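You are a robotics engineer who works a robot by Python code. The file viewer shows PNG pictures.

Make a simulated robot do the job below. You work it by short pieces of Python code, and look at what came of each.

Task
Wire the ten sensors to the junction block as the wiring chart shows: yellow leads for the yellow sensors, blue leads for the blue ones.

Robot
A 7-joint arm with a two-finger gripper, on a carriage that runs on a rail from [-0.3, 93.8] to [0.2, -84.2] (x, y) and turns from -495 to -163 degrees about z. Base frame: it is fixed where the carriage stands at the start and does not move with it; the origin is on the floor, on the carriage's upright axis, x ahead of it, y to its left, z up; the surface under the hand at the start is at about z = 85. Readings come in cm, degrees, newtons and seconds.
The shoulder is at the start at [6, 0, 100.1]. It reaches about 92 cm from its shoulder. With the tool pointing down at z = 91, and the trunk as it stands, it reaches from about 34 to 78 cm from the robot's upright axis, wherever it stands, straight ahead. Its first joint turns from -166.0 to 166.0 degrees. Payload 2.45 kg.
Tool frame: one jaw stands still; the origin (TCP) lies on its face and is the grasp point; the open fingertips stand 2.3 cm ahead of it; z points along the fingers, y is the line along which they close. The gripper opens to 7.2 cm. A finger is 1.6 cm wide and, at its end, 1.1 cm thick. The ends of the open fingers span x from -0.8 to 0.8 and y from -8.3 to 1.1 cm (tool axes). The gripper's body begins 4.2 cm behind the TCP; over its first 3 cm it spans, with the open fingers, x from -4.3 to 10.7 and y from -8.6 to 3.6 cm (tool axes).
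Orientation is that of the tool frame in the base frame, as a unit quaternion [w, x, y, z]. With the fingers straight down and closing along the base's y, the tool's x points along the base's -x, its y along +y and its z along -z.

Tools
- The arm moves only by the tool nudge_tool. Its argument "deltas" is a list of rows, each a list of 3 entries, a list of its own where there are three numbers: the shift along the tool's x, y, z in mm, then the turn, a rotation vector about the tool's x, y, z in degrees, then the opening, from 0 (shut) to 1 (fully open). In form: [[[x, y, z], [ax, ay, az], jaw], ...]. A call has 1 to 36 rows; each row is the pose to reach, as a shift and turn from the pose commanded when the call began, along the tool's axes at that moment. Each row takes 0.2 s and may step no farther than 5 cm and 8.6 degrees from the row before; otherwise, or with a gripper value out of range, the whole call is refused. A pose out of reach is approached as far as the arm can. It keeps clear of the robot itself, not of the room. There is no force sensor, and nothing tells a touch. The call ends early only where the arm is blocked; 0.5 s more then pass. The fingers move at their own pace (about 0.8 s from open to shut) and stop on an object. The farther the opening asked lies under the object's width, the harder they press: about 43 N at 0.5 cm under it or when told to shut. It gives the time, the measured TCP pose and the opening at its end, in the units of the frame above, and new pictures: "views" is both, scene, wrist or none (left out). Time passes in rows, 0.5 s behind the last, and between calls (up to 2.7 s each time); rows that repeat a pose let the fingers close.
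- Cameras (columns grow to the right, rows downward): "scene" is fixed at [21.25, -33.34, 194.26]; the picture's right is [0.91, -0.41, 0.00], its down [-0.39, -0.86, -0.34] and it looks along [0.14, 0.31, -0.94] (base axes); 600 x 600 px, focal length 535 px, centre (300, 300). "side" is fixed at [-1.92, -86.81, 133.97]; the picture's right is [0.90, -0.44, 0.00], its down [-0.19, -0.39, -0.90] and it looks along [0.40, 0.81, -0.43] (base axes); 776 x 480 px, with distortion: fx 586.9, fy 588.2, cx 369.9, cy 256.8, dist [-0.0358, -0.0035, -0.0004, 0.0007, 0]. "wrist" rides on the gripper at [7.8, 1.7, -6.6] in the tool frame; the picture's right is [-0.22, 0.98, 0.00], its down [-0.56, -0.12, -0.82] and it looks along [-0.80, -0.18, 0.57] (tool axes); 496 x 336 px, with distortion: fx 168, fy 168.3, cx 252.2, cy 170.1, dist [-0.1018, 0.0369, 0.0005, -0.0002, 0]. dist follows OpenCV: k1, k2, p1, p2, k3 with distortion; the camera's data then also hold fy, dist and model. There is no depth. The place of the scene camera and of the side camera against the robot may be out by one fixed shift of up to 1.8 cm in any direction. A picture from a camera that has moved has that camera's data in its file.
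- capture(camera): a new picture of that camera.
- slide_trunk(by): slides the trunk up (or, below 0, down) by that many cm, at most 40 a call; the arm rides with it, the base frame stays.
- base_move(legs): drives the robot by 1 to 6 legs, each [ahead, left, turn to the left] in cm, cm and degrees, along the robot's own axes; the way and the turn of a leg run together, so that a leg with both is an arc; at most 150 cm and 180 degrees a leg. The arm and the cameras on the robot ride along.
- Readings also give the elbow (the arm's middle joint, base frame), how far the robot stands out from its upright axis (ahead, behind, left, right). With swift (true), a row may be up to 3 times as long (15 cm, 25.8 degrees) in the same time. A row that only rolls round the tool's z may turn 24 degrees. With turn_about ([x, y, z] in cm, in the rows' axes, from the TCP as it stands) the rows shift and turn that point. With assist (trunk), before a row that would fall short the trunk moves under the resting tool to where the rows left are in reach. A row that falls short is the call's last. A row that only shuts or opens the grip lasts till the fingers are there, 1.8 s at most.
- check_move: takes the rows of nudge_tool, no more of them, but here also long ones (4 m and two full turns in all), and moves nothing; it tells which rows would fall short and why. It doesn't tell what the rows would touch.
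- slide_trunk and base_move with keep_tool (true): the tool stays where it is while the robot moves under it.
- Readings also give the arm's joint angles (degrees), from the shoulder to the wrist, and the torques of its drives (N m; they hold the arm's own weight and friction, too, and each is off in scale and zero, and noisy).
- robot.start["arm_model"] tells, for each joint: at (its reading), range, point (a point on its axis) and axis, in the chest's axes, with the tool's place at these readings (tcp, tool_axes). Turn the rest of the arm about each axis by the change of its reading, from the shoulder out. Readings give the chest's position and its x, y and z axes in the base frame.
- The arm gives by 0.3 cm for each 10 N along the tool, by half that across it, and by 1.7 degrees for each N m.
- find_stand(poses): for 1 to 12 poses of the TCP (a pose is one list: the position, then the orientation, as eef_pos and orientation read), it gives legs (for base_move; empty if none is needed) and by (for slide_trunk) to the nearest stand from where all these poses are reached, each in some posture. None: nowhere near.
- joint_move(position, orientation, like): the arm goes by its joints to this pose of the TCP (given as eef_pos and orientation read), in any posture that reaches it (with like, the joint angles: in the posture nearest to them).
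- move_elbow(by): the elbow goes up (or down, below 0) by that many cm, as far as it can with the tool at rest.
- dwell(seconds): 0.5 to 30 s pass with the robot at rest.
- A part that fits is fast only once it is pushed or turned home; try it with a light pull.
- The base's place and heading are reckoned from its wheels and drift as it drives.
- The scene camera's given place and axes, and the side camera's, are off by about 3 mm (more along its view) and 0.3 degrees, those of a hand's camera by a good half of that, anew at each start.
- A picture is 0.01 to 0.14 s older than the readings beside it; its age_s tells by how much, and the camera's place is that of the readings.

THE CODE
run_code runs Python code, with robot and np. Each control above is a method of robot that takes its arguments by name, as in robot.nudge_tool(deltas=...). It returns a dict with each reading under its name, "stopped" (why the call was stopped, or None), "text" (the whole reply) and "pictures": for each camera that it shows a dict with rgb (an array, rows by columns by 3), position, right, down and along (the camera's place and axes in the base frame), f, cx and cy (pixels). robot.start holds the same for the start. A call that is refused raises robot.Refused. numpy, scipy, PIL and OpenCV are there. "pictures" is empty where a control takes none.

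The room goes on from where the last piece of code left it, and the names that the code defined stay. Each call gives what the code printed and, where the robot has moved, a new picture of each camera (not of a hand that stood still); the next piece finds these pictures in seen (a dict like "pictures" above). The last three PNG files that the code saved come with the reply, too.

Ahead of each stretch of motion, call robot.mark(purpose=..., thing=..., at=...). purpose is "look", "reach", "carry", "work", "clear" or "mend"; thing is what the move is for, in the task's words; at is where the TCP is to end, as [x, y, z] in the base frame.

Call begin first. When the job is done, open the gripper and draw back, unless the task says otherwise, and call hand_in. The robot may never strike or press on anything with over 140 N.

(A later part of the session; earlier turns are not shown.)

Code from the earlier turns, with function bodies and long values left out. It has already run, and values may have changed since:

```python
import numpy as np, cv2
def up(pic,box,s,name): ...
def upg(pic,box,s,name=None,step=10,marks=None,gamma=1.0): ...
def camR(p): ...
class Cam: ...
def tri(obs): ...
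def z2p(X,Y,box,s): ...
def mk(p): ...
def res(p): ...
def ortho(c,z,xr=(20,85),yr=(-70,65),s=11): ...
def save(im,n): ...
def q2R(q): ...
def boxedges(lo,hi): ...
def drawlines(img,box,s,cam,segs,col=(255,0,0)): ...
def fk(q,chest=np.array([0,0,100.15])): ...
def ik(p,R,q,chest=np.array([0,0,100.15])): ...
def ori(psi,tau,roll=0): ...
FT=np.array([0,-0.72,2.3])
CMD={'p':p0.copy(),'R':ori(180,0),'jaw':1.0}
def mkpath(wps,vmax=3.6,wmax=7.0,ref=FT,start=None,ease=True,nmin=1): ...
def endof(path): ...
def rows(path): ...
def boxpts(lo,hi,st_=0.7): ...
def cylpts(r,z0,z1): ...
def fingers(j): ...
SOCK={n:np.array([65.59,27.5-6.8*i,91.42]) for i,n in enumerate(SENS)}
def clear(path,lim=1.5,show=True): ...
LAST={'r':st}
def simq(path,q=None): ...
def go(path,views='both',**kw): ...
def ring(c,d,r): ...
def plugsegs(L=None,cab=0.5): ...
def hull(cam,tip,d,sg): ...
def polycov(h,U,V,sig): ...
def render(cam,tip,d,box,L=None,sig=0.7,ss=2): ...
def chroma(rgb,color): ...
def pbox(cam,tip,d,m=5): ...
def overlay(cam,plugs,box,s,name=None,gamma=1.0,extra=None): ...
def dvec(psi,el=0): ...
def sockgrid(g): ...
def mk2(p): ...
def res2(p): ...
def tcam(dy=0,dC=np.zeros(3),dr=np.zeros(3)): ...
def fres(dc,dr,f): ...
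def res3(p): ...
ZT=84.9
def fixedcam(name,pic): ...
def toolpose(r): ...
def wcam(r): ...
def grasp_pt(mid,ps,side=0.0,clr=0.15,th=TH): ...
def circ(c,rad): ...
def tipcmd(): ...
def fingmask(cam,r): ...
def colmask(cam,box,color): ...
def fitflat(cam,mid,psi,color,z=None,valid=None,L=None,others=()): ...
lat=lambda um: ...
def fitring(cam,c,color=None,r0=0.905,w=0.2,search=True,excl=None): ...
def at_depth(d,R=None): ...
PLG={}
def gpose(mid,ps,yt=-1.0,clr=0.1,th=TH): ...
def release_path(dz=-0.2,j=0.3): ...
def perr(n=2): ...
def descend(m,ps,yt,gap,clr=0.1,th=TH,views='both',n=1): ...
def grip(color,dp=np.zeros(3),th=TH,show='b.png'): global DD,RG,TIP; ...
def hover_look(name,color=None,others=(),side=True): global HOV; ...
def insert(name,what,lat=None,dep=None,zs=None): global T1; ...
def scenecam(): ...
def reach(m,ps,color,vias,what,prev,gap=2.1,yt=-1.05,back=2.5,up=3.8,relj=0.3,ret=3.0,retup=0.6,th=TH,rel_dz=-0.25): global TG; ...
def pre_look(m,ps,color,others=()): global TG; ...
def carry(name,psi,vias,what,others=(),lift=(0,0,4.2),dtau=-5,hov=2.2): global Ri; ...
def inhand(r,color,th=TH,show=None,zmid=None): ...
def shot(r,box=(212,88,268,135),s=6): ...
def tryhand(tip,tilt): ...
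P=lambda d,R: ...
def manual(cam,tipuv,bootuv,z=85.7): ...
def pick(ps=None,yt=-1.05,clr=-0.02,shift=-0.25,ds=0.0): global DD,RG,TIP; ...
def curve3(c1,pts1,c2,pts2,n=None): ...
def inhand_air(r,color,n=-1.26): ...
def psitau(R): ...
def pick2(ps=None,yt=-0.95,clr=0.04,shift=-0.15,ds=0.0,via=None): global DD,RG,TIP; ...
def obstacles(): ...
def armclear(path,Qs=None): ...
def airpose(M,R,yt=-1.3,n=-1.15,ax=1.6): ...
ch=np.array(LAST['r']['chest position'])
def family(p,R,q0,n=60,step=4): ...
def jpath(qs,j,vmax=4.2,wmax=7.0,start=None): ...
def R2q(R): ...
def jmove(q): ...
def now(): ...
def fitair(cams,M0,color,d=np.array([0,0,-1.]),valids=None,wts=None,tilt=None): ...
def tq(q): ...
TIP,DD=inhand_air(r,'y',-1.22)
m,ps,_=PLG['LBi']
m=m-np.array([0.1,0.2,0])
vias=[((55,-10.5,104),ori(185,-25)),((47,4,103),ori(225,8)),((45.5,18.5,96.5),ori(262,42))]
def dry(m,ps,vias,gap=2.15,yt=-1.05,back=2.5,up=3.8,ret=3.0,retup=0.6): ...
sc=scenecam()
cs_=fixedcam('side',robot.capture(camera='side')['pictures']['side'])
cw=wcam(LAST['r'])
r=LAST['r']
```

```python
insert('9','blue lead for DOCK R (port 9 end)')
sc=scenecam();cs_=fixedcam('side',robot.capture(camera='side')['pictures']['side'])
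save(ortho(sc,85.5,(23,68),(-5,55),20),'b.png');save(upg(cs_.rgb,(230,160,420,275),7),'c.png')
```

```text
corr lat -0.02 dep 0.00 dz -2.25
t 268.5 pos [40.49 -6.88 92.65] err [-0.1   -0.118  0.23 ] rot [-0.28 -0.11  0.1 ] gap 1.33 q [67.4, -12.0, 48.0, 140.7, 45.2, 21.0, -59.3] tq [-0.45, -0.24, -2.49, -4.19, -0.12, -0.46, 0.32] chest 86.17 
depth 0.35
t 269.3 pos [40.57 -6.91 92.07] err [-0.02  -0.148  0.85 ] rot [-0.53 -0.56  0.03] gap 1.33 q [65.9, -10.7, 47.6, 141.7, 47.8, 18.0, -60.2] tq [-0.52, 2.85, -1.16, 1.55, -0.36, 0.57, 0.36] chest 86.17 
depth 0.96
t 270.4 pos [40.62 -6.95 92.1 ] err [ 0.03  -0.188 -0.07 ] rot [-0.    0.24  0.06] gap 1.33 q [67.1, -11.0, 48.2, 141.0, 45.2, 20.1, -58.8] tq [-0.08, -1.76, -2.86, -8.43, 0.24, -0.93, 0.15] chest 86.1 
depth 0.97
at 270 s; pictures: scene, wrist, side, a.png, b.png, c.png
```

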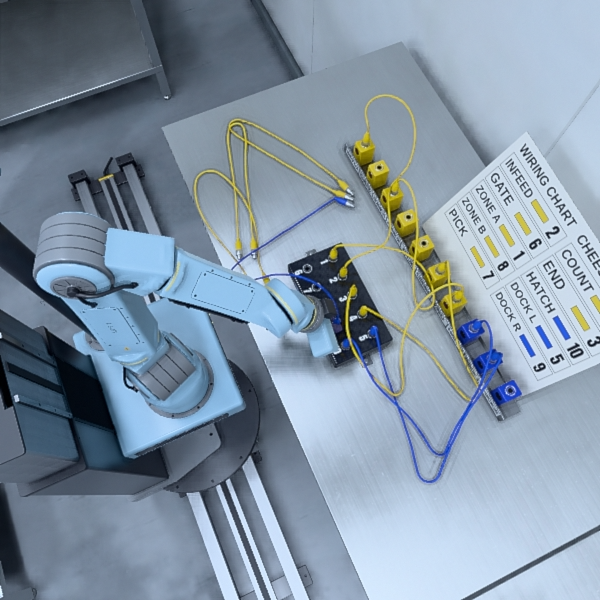

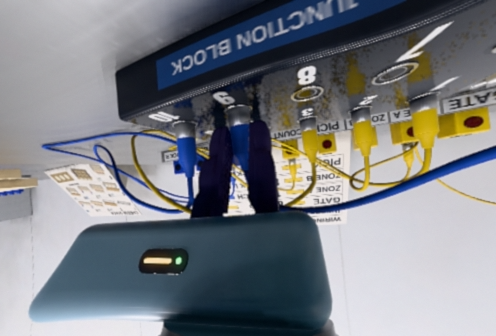

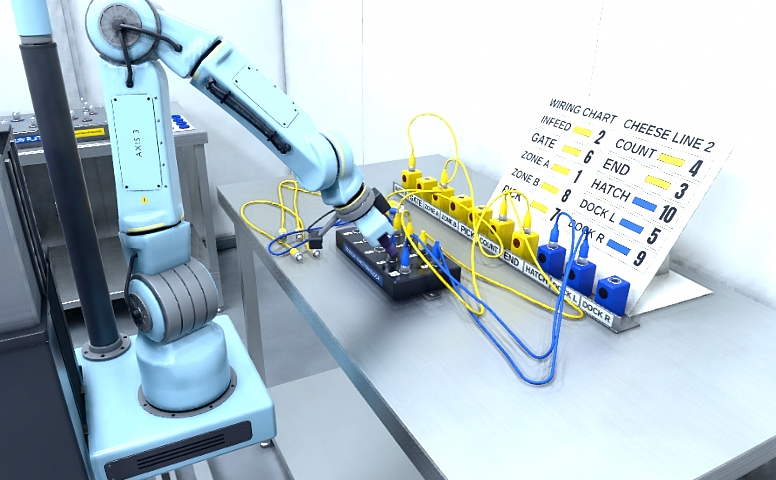

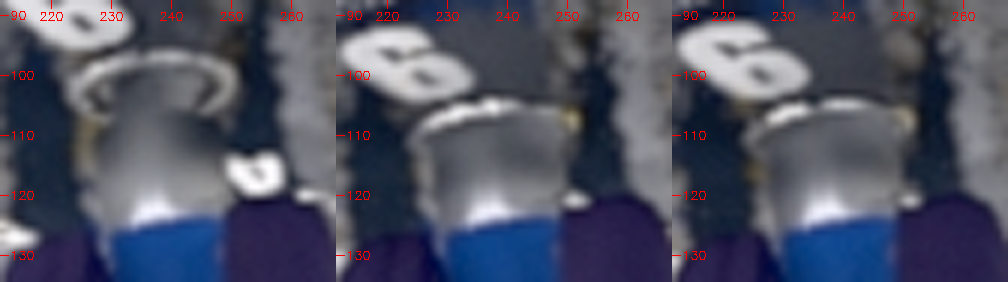

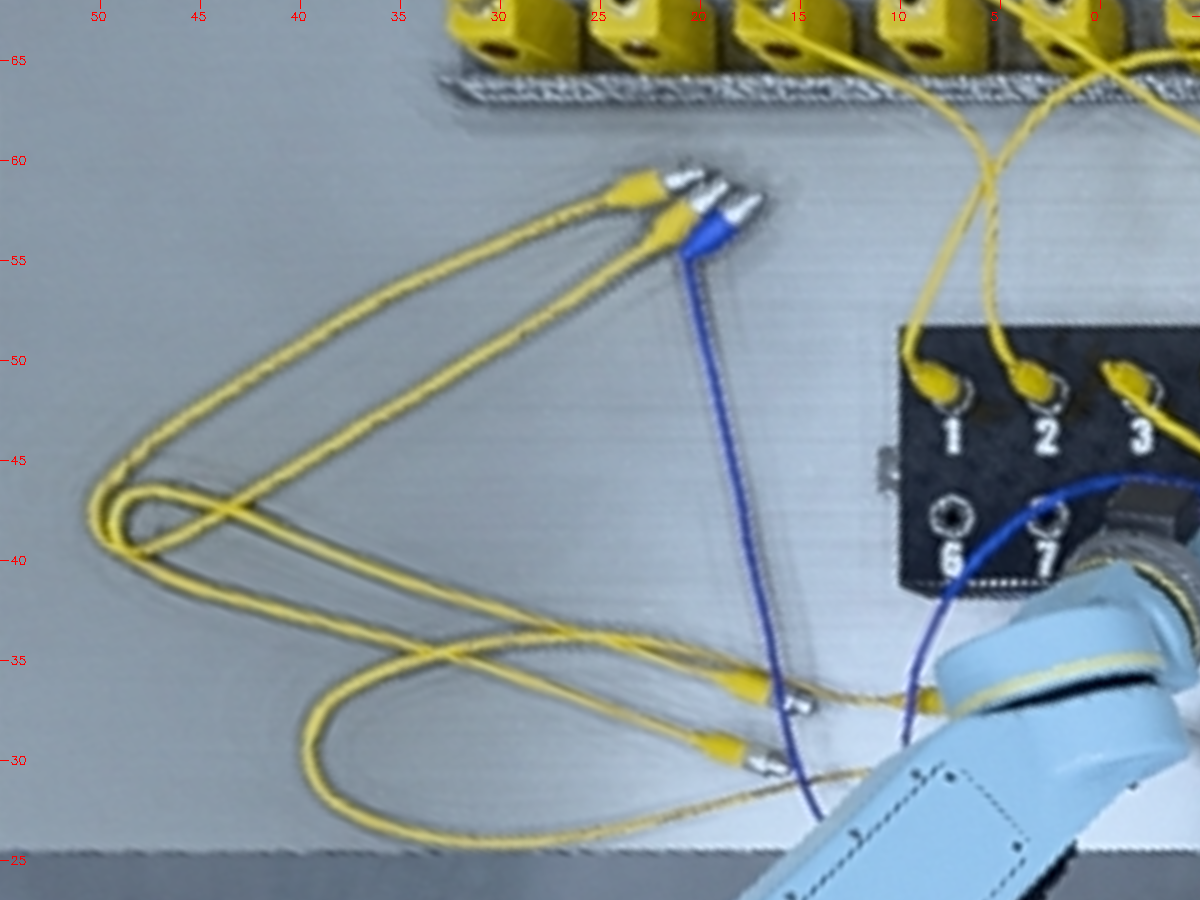

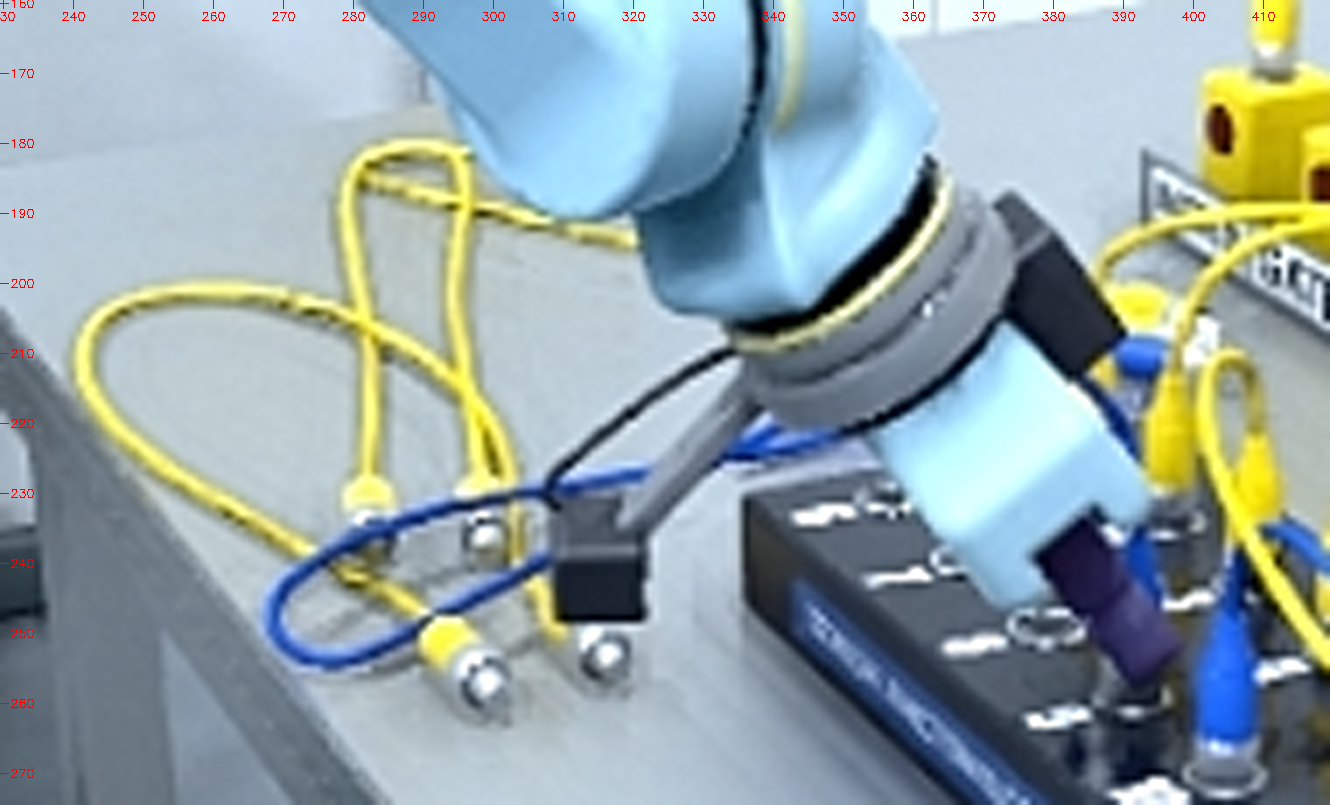

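```python
mb,pb,e=fitflat(sc,np.array([56.3,19.3,85.7]),307,'b',z=85.7);print(mb,pb,e)
vias=[((38,-3,103),ori(185,-25)),((44,10,104),ori(230,8)),((51,21,97),ori(285,42))]
a,Q=dry(mb-np.array([0.1,0.2,0]),pb,vias,ret=4.5,retup=1.5);print(robot.check_move(deltas=rows(a[:36]))['text'])
S=SOCK['DOCK R'];Ri=ori(180,-35)
b=mkpath([((52,16,98),ori(280,35),0),((42,2,105),ori(225,-10),0),((46,-22,106),ori(190,-30),0),((62,-34,101),Ri,0),(S+np.array([0,0,2.2]),Ri,0)],ref=TIP,start=endof(a));Qb=simq(b,Q[-1])
for q in Qb[::4].tolist()+[Qb[-1]]: print(np.round(q),fk(q,ch)[2][3].round(0))
```

```text
[56.599 19.013 85.7  ] 317.95997830474806 0.18124329062860733
rows 28 near: {}
[ 67. -11.  48. 141.  46.  19. -59.] [  7.   6. 127.]
[ 66. -18.  43. 140.  42.  30. -61.] [  5.  10. 126.]
[ 63. -25.  36. 122.  12.  71. -64.] [  2.  14. 124.]
[ 61. -14.  55. 109. -11.  86. -63.] [  5.   8. 126.]
[ 41.  17.  75.  93. -54. 110. -50.] [ 18.  -6. 125.]
[ 11.  28.  63.  83. -82. 132. -70.] [ 27.  -1. 121.]
[  -6.   33.   52.   82. -100.  137.  -89.] [ 30.   5. 119.]
[  -6.   36.   53.   94. -110.  122.  -89.] [ 31.   6. 118.]
[  -1.   37.   57.  108. -119.  108.  -82.] [ 32.   4. 117.]
[  -1.   37.   57.  108. -119.  108.  -82.] [ 32.   4. 117.]
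every row is in reach
[  -1.   37.   57.  107. -118.  109.  -83.] [ 32.   4. 117.]
[  -2.   35.   56.   91. -105.  122.  -90.] [ 31.   4. 118.]
[  4.  31.  57.  81. -93. 133. -87.] [ 29.   2. 120.]
[ 30.  24.  74.  87. -69. 120. -67.] [ 23.  -6. 123.]
[ 79.  16. 104.  97. -42.  98. -55.] [ 12. -10. 125.]
[104.  26. 117. 102. -44.  84. -38.] [  5. -17. 123.]
[107.  31. 106.  96. -46.  75. -33.] [  4. -21. 121.]
[ 85.  38.  83.  79. -52.  72. -30.] [ 12. -25. 118.]
[ 67.  48.  71.  68. -59.  66. -25.] [ 21. -27. 112.]
[ 67.  50.  70.  71. -60.  62. -22.] [ 22. -28. 111.]
at 270 s; pictures: scene, wrist, side
```

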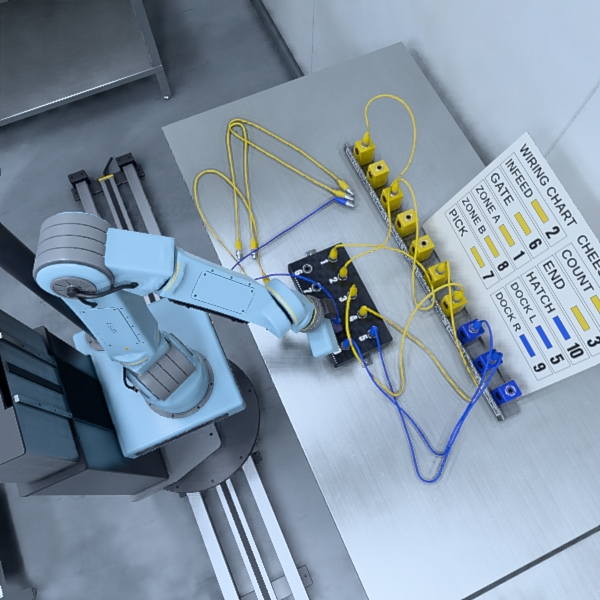

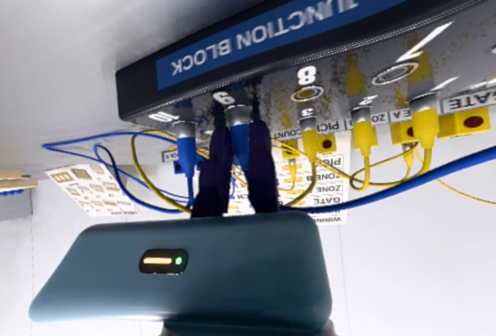

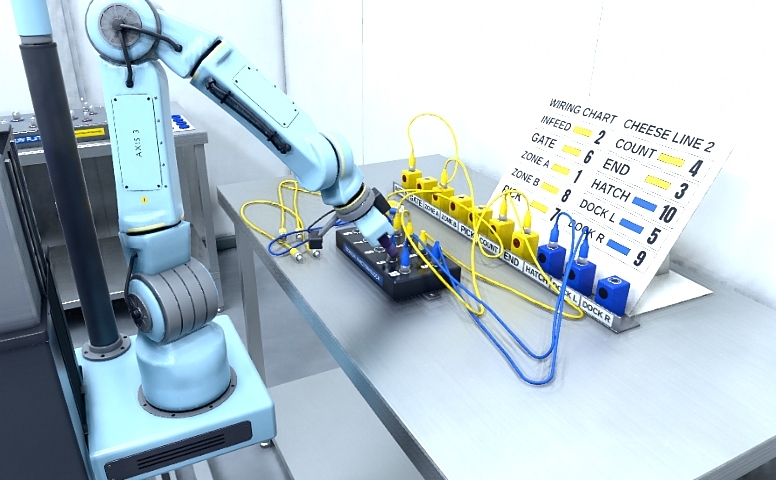

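```python
reach(mb-np.array([0.1,0.2,0]),315,'b',vias,'blue lead for DOCK R (sensor end)','blue lead for DOCK R (port 9 end)',gap=2.15,ret=4.5,retup=1.5)
cw=wcam(LAST['r']);save(ortho(cw,85.7,(47,64),(10,29),45),'b.png')
```

```text
rows 27 near: {}
every row is in reach [  -3.   38.   55.  106. -119.  111.  -82.]
t 271.3 pos [40.66 -6.49 91.9 ] err [ 0.022 -0.075 -0.02 ] rot [-0.    0.24  0.06] gap 2.11 q [67.1, -10.8, 49.1, 141.2, 45.3, 19.2, -57.8] tq [-0.29, -1.93, -2.32, -6.72, 0.04, -0.71, 0.23] chest 86.24 
t 277.6 pos [52.98 20.91 90.78] err [0.041 0.022 0.005] rot [-0.02 -0.17  0.09] gap 2.11 q [-3.6, 37.3, 53.6, 106.5, -117.6, 108.9, -81.1] tq [-0.28, -16.88, 3.0, -5.8, -0.71, -0.04, 0.48] chest 86.23 
plug [56.519 18.972 85.7  ] 313.1 e 0.12 moved [0.02  0.159]
at 278 s; pictures: scene, wrist, side, a.png, b.png
```

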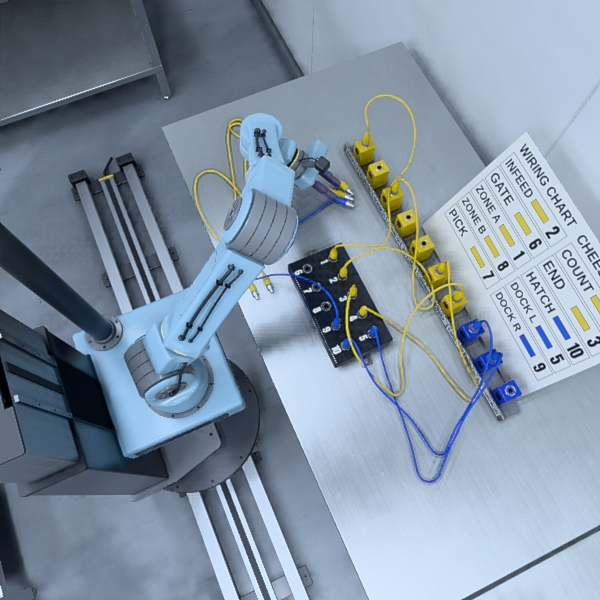

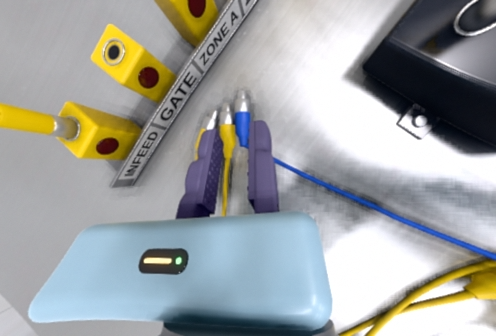

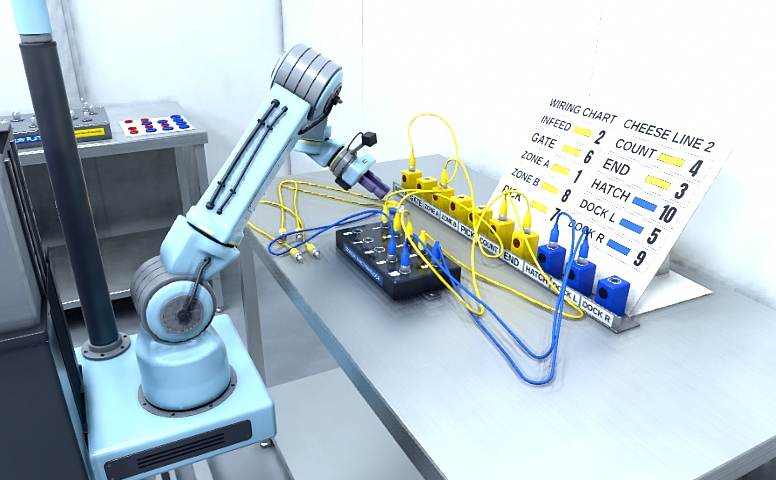

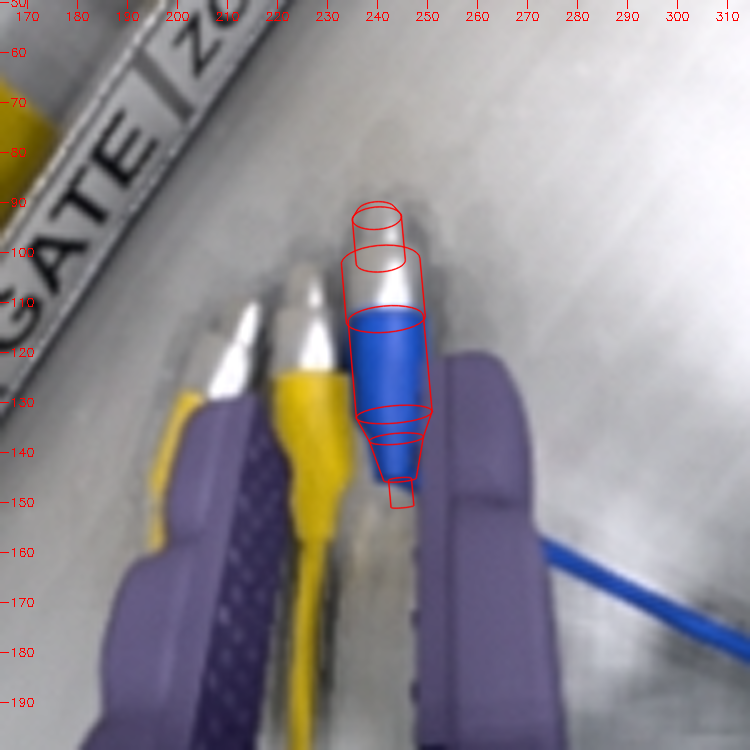

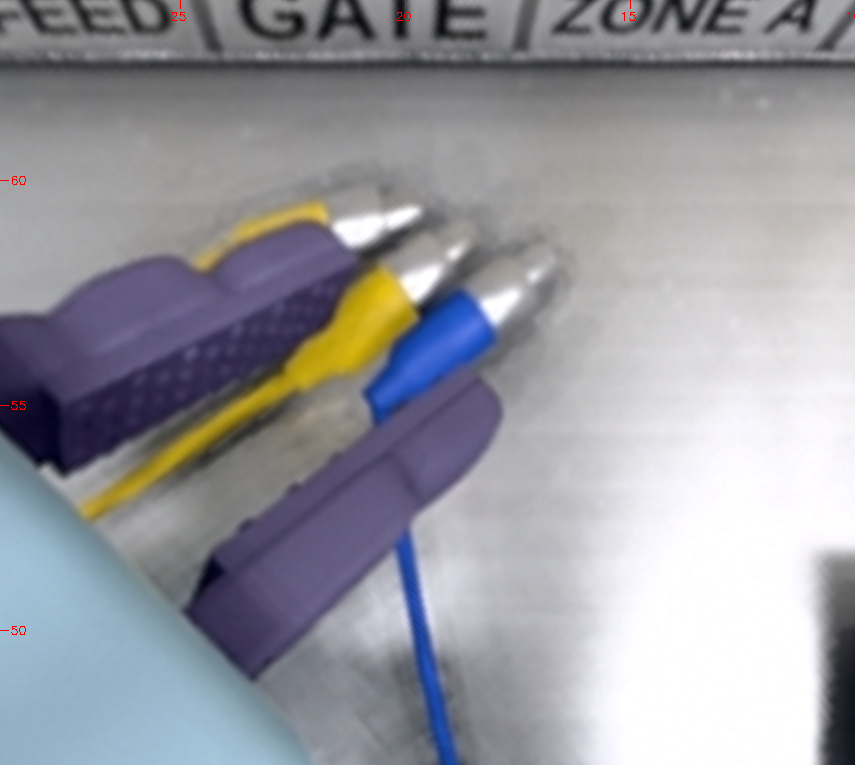

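```python
r=LAST['r'];cw=wcam(r);mb,pb,_=TG
be=mb-2.3*dvec(pb);print('boot end',be)
for uv in [(273,158.7),(290,167.5),(314,179.5),(400,222)]: print(uv,cw.onz(uv,85.5),cw.onz(uv,85.2))
o=fitflat(cw,np.array([56.9,20.9,85.7]),313,'y',valid=fingmask(cw,r),z=85.7);print('LY2i',o)
c1=cw.onz((273,158.7),85.4);dc=(be-c1);dc[2]=0;dc/=np.linalg.norm(dc);print(np.degrees(np.arctan2(dc[1],dc[0])))
cp=be-1.5*dc;PSC=358;Rc=ori(PSC,55);Jc=1.45/7.2
# FT: lowest finger edge just above the table at the cable point
gc=cp+0.46*dvec(PSC)+Rc[:,1]*0.0;gc[2]=ZT+0.07+0.655;gc=gc-perr(1)
a=mkpath([(gc+np.array([-0.3,0,1.9]),Rc,Jc),(gc+np.array([0,0,0.1]),Rc,Jc)],vmax=2.2);clear(a,1.5);Q=simq(a);print(Q[-1].round(0),robot.check_move(deltas=rows(a))['text'])
pts=[a[-1][0]+fingers(Jc)@Rc.T];pts=pts[0][pts[0][:,2]<86.4];im=ortho(cw,85.7,(47,64),(10,29),45)
for p in pts: cv2.circle(im,(int((29-p[1])*45),int((64-p[0])*45)),2,(255,0,0),-1)
save(im,'a.png')
```

```text
boot end [54.948 20.652 85.7  ]
(273, 158.7) [52.148 20.04  85.5  ] [52.172 20.038 85.2  ]
(290, 167.5) [50.471 19.741 85.5  ] [50.462 19.733 85.2  ]
(314, 179.5) [48.189 19.293 85.5  ] [48.135 19.276 85.2  ]
(400, 222) [40.39  17.687 85.5  ] [40.182 17.639 85.2  ]
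LY2i (array([57.   , 20.738, 85.7  ]), np.float64(309.04514113216817), np.float64(0.13214779102513274))
12.375412951405805
rows 10 near: {('fing', 'table'): (0.12, 9)}
[  18.   37.   68.  129. -136.   75.  -75.] every row is in reach
at 278 s; pictures: scene, wrist, side, a.png
```

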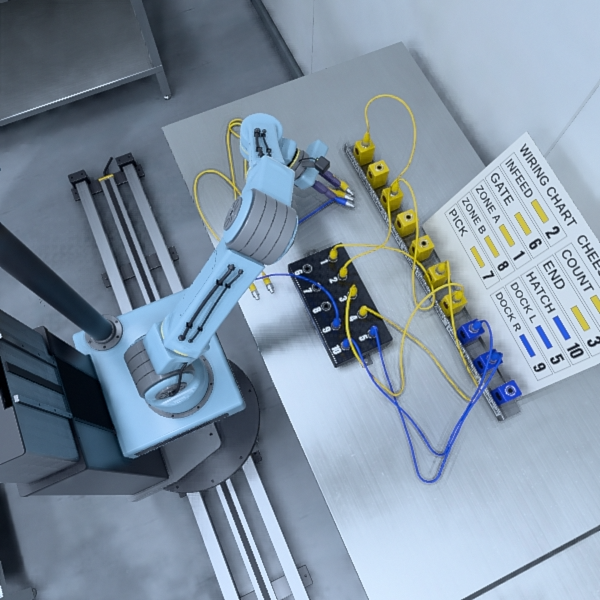

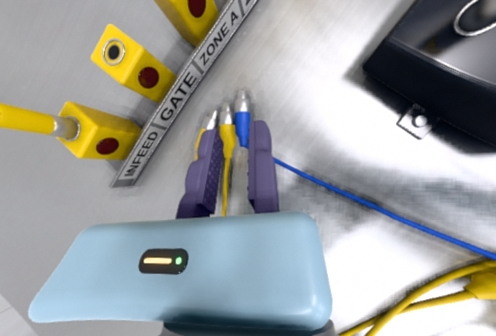

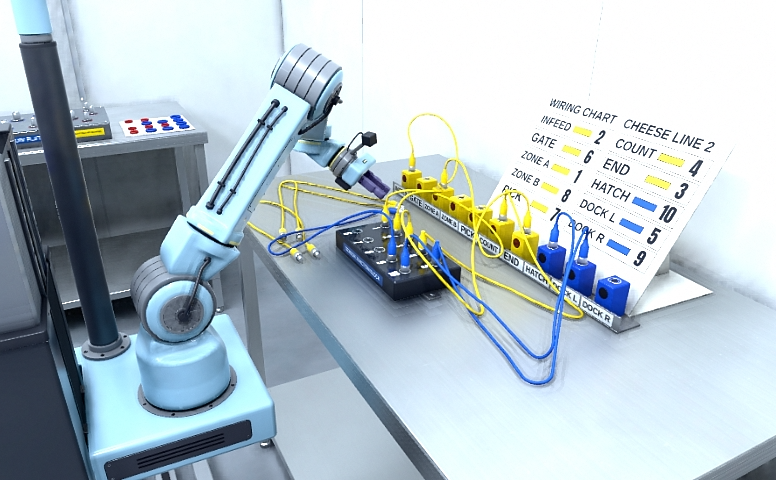

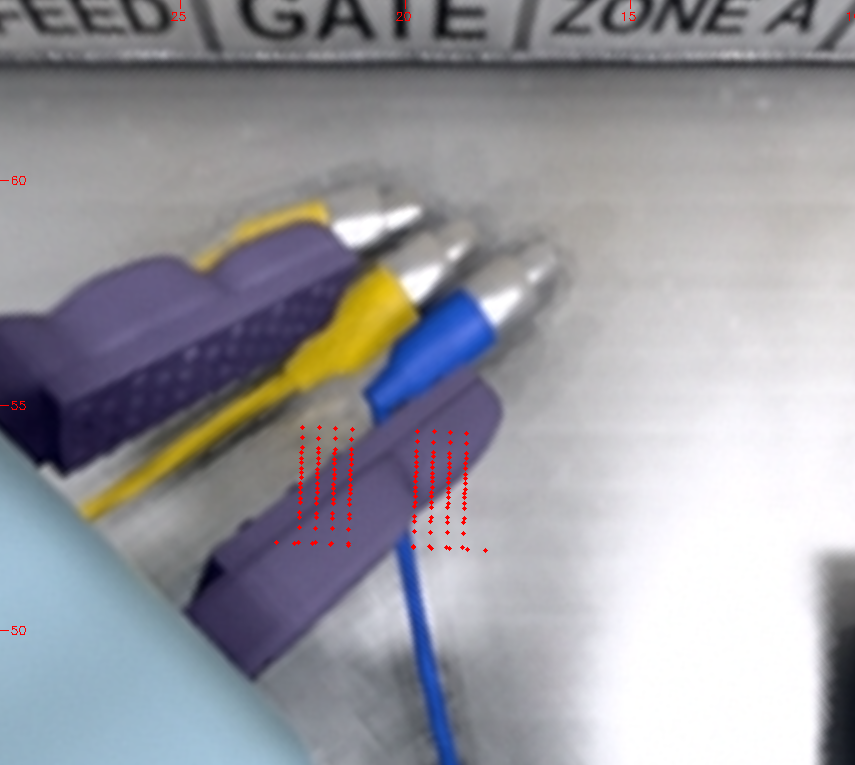

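```python
PSC=352;Rc=ori(PSC,55);gc=cp+0.46*dvec(PSC);gc[2]=ZT+0.09+0.655;gc=gc-perr(1)
a=mkpath([(gc+np.array([-0.3,0,1.9]),Rc,Jc),(gc+np.array([0,0,0.1]),Rc,Jc)],vmax=2.2);pc=a[-1][0]-np.array([0,0,0.1]);jc=0.2/7.2
robot.mark(purpose='mend',thing='blue lead for DOCK R: draw its plug away from the yellow plugs it sprang against',at=[48.0,23.0,87.2])
r=go(a+[(pc,Rc,Jc),(pc,Rc,jc),(pc,Rc,jc)],views='wrist');save(upg(wcam(r).rgb,(195,40,305,200),5),'a.png')
if 0.2<r['finger_gap']<0.7:
    R2=ori(332,55);g2=np.array([48.2,23.2,gc[2]+0.25])
    b=mkpath([(gc+np.array([-2.2,0.0,0.3]),ori(348,55),jc),(g2,R2,jc)],vmax=1.4,wmax=4);clear(b)
    r=go(b);cw=wcam(r);save(ortho(cw,85.7,(42,62),(10,31),40),'b.png')
```

```text
t 280.9 pos [51.99 20.05 87.03] err [-0.022  0.091  0.118] rot [ 0.18 -0.04  0.21] gap 0.36 q [14.7, 37.3, 66.4, 127.5, -133.9, 81.2, -75.2] tq [1.43, -13.0, 1.47, -3.48, -0.27, 0.35, 0.51] chest 86.07 
rows 9 near: {('fing', 'table'): (0.09, 0)}
t 283.1 pos [46.13 23.47 87.18] err [-0.068  0.021  0.018] rot [ 0.04 -0.04 -0.17] gap 0.36 q [-3.1, 36.7, 60.7, 122.7, -122.3, 102.8, -71.3] tq [0.17, -14.94, 2.72, -3.87, -0.75, -0.17, 0.42] chest 86.11
at 283 s; pictures: scene, wrist, side, a.png, b.png
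```

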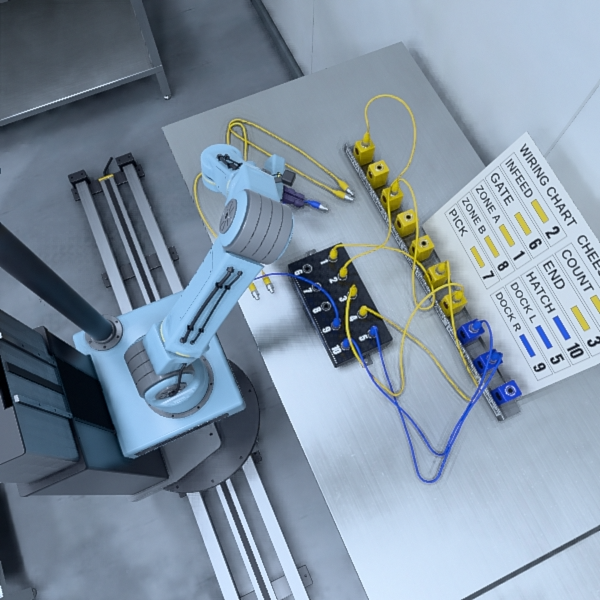

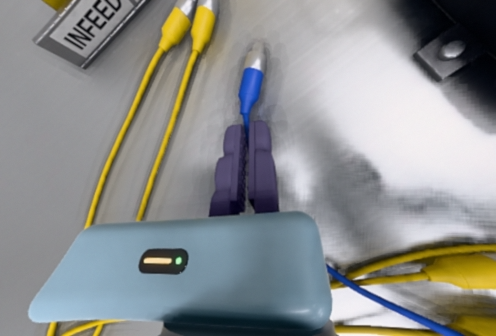

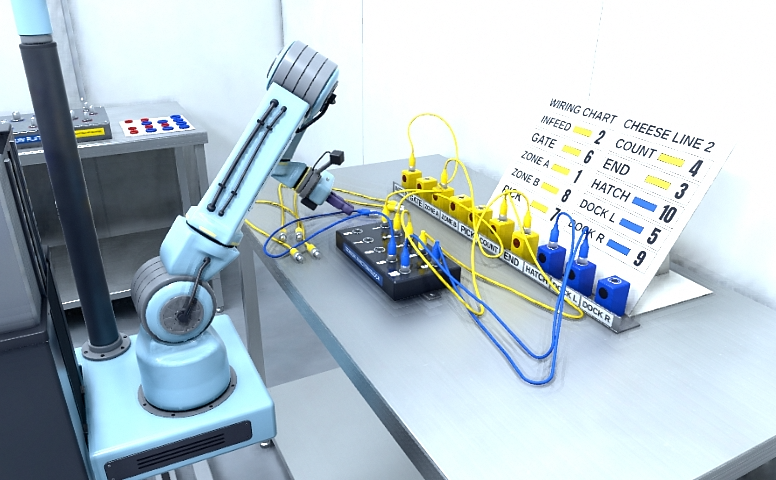

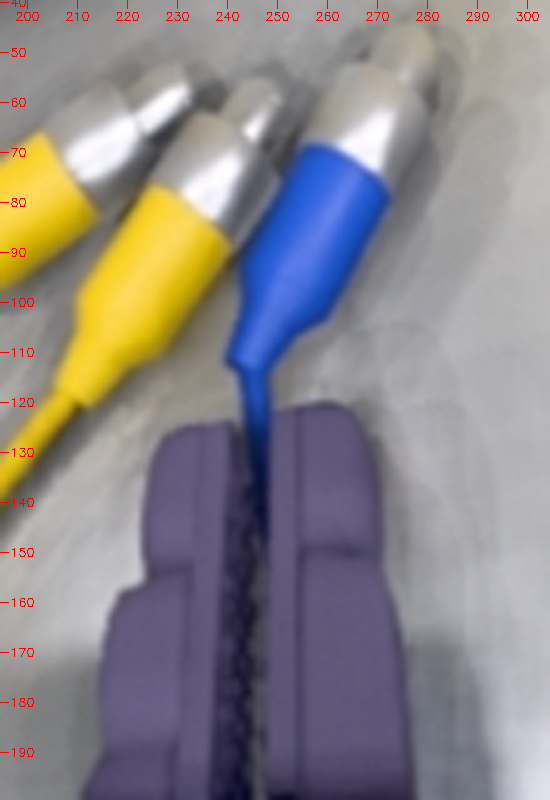

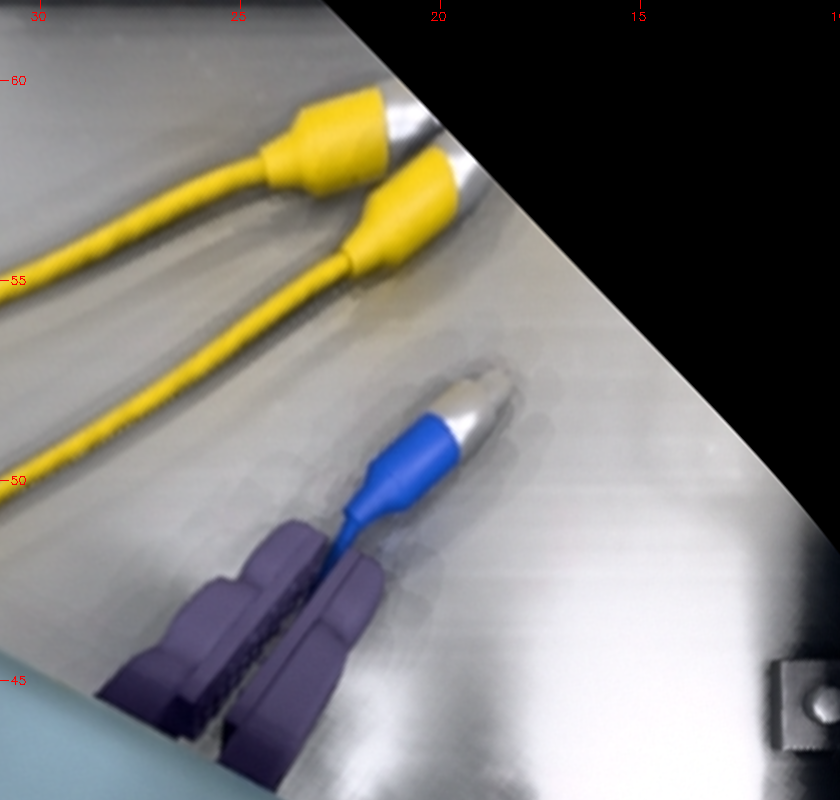

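```python
m,ps,e=fitflat(cw,np.array([50.7,20.6,85.7]),315,'b',valid=fingmask(cw,r),z=85.7);print(m,ps,e)
J=2.3/7.2;R_=CMD['R'];p_=CMD['p'];y=R_[:,1]
op=[(p_+0.25*y,R_,0.16),(p_+0.7*y,R_,J),(p_+0.85*y,R_,J)]
g,Rg=gpose(m,ps,-1.15,0.04);g=g-perr(1)
a=mkpath([(g-0.8*dvec(ps)+np.array([0,0,0.9]),Rg,J)],vmax=1.5,start=endof(op));clear(a,1)
robot.mark(purpose='reach',thing='blue lead for DOCK R (sensor end)',at=[float(v) for v in g-Rg@FT])
r=go(op+a);pre_look(m,ps,'b')
```

```text
[50.53  20.521 85.7  ] 313.1595085699077 0.088421759988235
rows 5 near: {('fing', 'table'): (0.35, 0)}
t 285.4 pos [48.24 21.42 87.95] err [ 0.013 -0.063  0.134] rot [-0.13  0.14 -0.03] gap 2.3 q [-6.4, 38.0, 54.4, 113.1, -116.4, 112.5, -73.3] tq [0.23, -15.28, 2.41, -4.63, -0.62, 0.06, 0.45] chest 86.08 
plug [48.322 19.927 85.7  ] 252.5 e 0.23 moved [-2.209 -0.594]
at 285 s; pictures: scene, wrist, side, a.png
```

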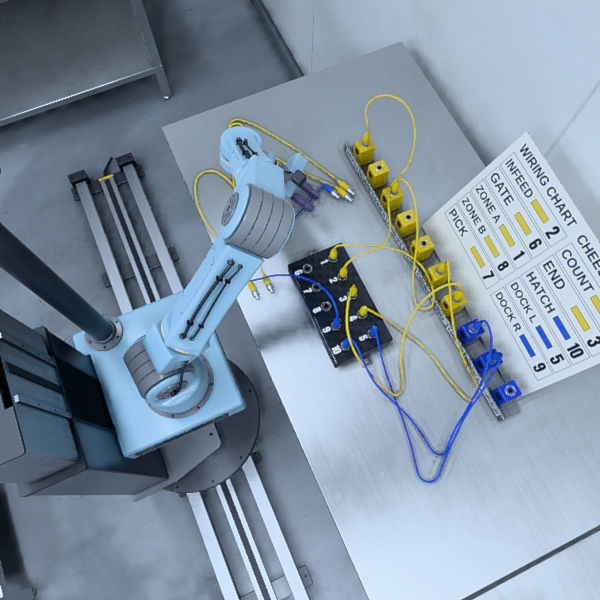

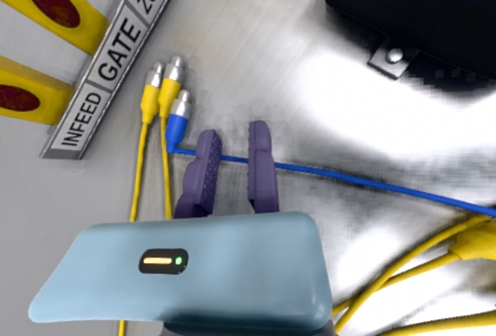

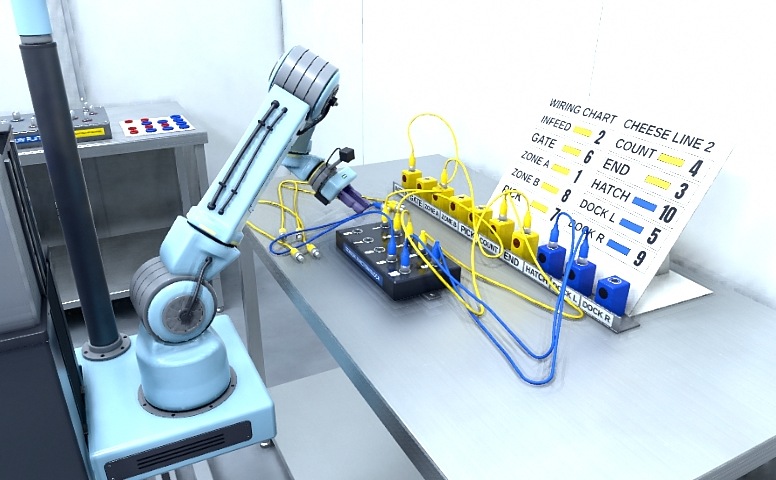

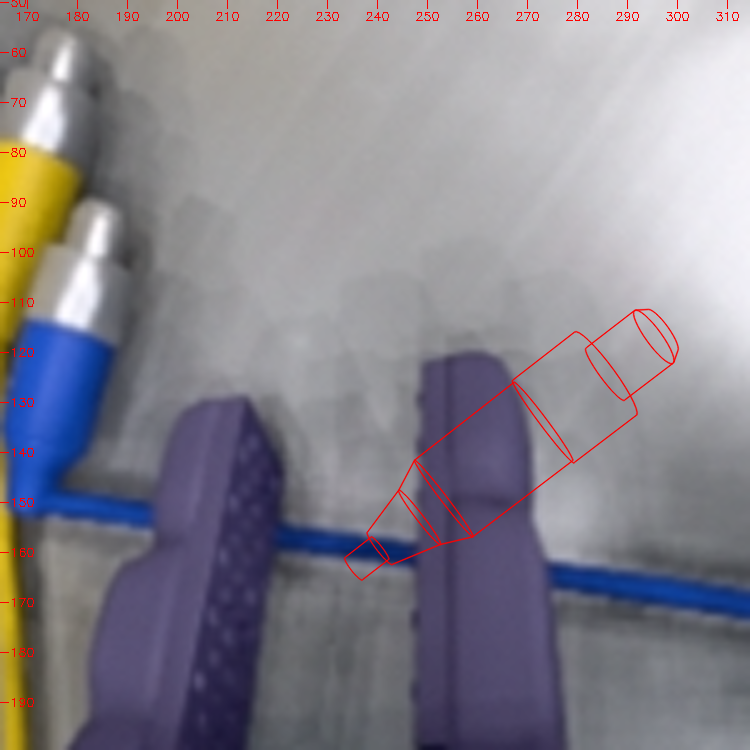

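```python
r=now();cw=wcam(r);vm=fingmask(cw,r)
m0,p0=manual(cw,(185,91),(170,152));m,ps,e=fitflat(cw,m0,p0,'b',valid=vm,z=85.7);print(m,ps,e);TG=(m,ps,'b')
m1,p1=manual(cw,(177.5,56),(163,118));o=fitflat(cw,m1,p1,'y',valid=vm,z=85.7);print('LY2i',o)
d=dvec(ps);yy=np.array([d[1],-d[0],0]);tp=m+2.8*d
for nm,p in [('LY2i boot end',o[0]-2.3*dvec(o[1])),('LY2i body end',o[0]-1.1*dvec(o[1]))]+[(str(uv),cw.onz(uv,85.5)) for uv in [(164,135),(166,160),(168.5,190),(190,152),(235,158.5)]]: print(nm,p,'s',((p-tp)@d).round(2),'l',((p-tp)@yy).round(2))
overlay(cw,[(tp,d),(o[0]+2.8*dvec(o[1]),dvec(o[1]))],(130,45,230,200),6,'a.png');save(ortho(cw,85.7,(46,62),(15,33),45),'b.png')
```

```text
len 5.11
[55.058 22.888 85.7  ] 294.1333623839317 0.2818897034049087
len 5.33
LY2i (array([57.483, 20.988, 85.7  ]), np.float64(290.43844268339944), np.float64(0.2654431651389989))
LY2i boot end [56.68  23.143 85.7  ] s -2.37 l -1.58
LY2i body end [57.099 22.018 85.7  ] s -1.17 l -1.51
(164, 135) [55.711 24.322 85.5  ] s -3.84 l -1.18
(166, 160) [54.301 25.91  85.5  ] s -5.87 l -0.54
(168.5, 190) [52.65  27.817 85.5  ] s -8.28 l 0.18
(190, 152) [52.83 24.09 85.5 ] s -4.81 l 1.54
(235, 158.5) [49.439 22.347 85.5  ] s -4.6 l 5.35
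at 285 s; pictures: a.png, b.png
```

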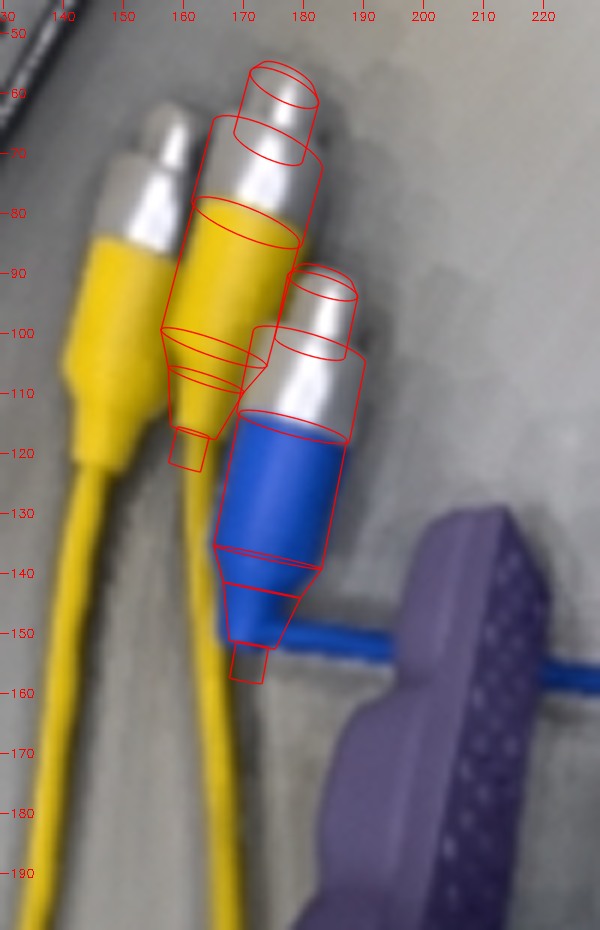

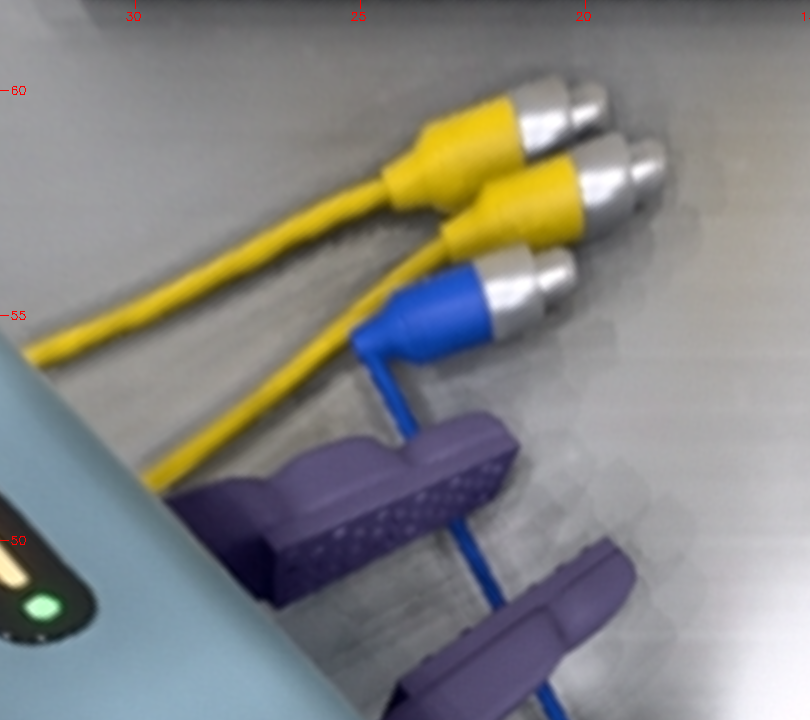

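```python
ps=293;J=CMD['jaw'];e=perr(2);gap=LAST['r']['finger_gap']
g,Rg=gpose(m,ps,-(gap-0.9),0.92);g=g-0.45*dvec(ps)-e;y=Rg[:,1];f0=CMD['p']+CMD['R']@FT
a=mkpath([(f0+np.array([1.0,0.6,1.1]),ori(309,55),J),(g+np.array([0,0,1.1])+0.3*y,Rg,J),(g,Rg,J)],vmax=1.8)
a+=mkpath([(g+2.0*y,Rg,J)],vmax=0.7,start=endof(a));clear(a,1.5)
r=go(a);pre_look(m+1.8*y,ps,'b');cw=wcam(r);save(ortho(cw,85.7,(46,62),(15,33),45),'b.png')
```

```text
rows 11 near: {('fing', 'table'): (0.89, 5)}
t 287.7 pos [51.31 23.51 87.76] err [ 0.035  0.07  -0.005] rot [-0.01 -0.03 -0.08] gap 2.3 q [-15.6, 43.7, 43.6, 94.3, -113.2, 126.1, -78.9] tq [0.56, -19.97, 2.59, -4.76, -0.45, -0.13, 0.47] chest 86.07 
plug [53.154 22.445 85.7  ] 275.6 e 0.2 moved [-0.247  0.261]
at 288 s; pictures: scene, wrist, side, a.png, b.png
```

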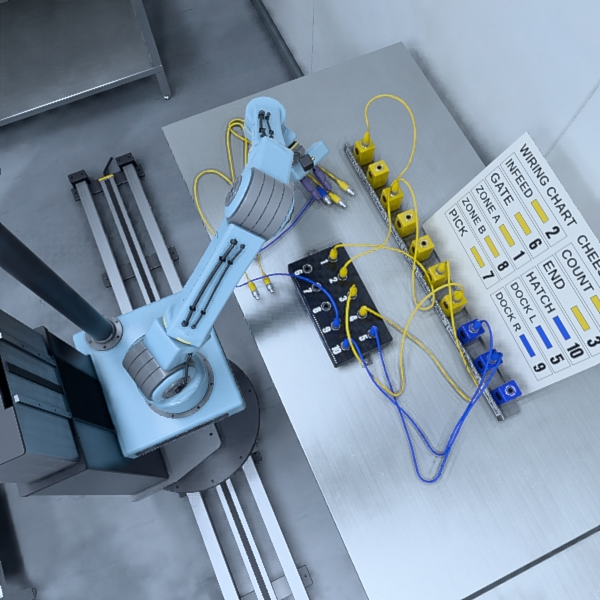

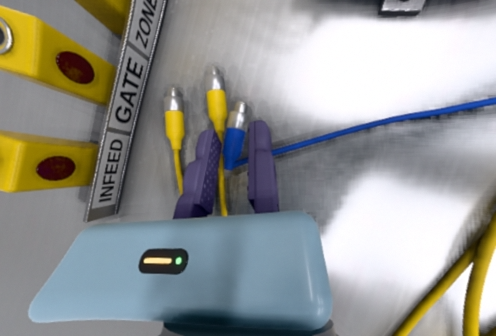

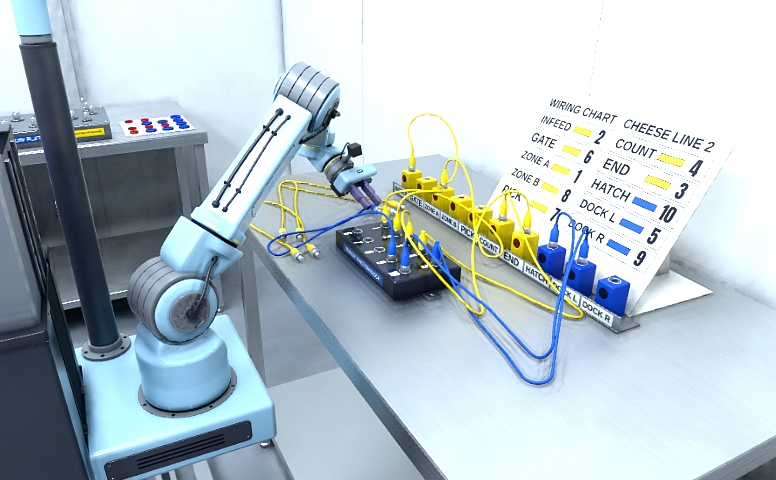

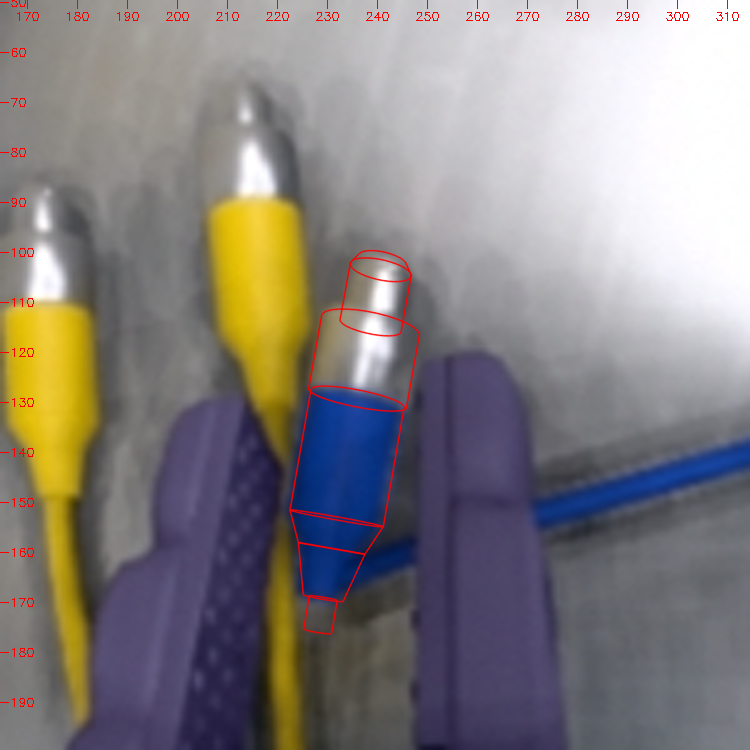

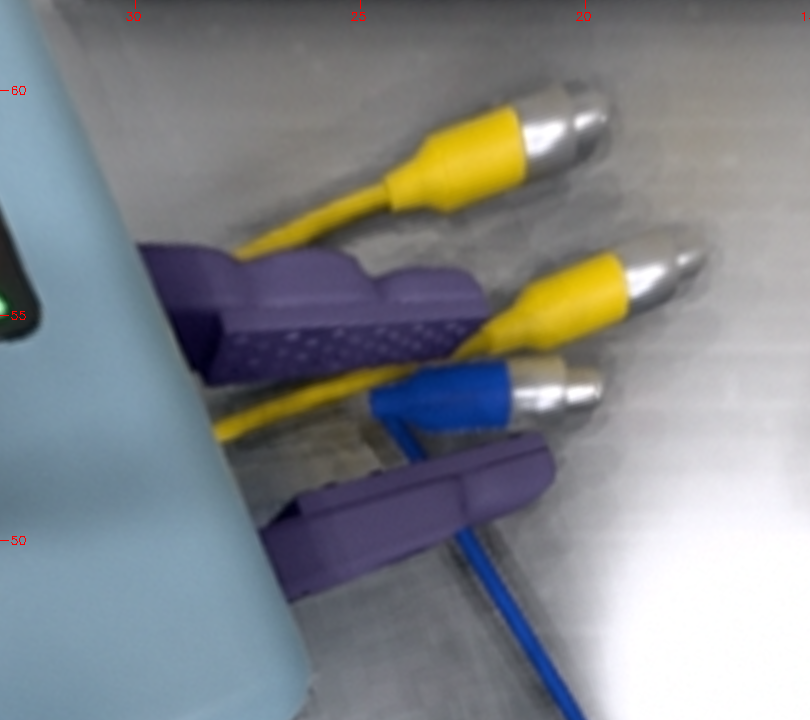

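```python
R_=CMD['R'];p_=CMD['p'];y=R_[:,1];up=np.array([0,0,1.]);d=dvec(293)
a=[(p_+0.15*up,R_,J),(p_+0.3*up,R_,J),(p_+0.3*up+0.3*y,R_,J),(p_+0.3*up+0.85*y+0.05*d,R_,J),(p_+0.3*up+1.35*y+0.1*d,R_,J),(p_+0.3*up+1.6*y+0.1*d,R_,J)]
r=go(a);pre_look(TG[0]+1.5*y,276,'b');cw=wcam(r);save(ortho(cw,85.7,(46,62),(15,33),45),'b.png')
```

```text
t 289.5 pos [49.89 22.73 88.12] err [0.049 0.007 0.055] rot [ 0.   -0.28  0.15] gap 2.3 q [-14.5, 42.0, 44.9, 97.8, -112.0, 125.6, -76.7] tq [0.81, -17.54, 3.14, -4.32, -0.14, 0.05, 0.39] chest 86.07 
plug [51.793 22.251 85.7  ] 255.2 e 0.17 moved [0.02  0.392]
at 290 s; pictures: scene, wrist, side, a.png, b.png
```

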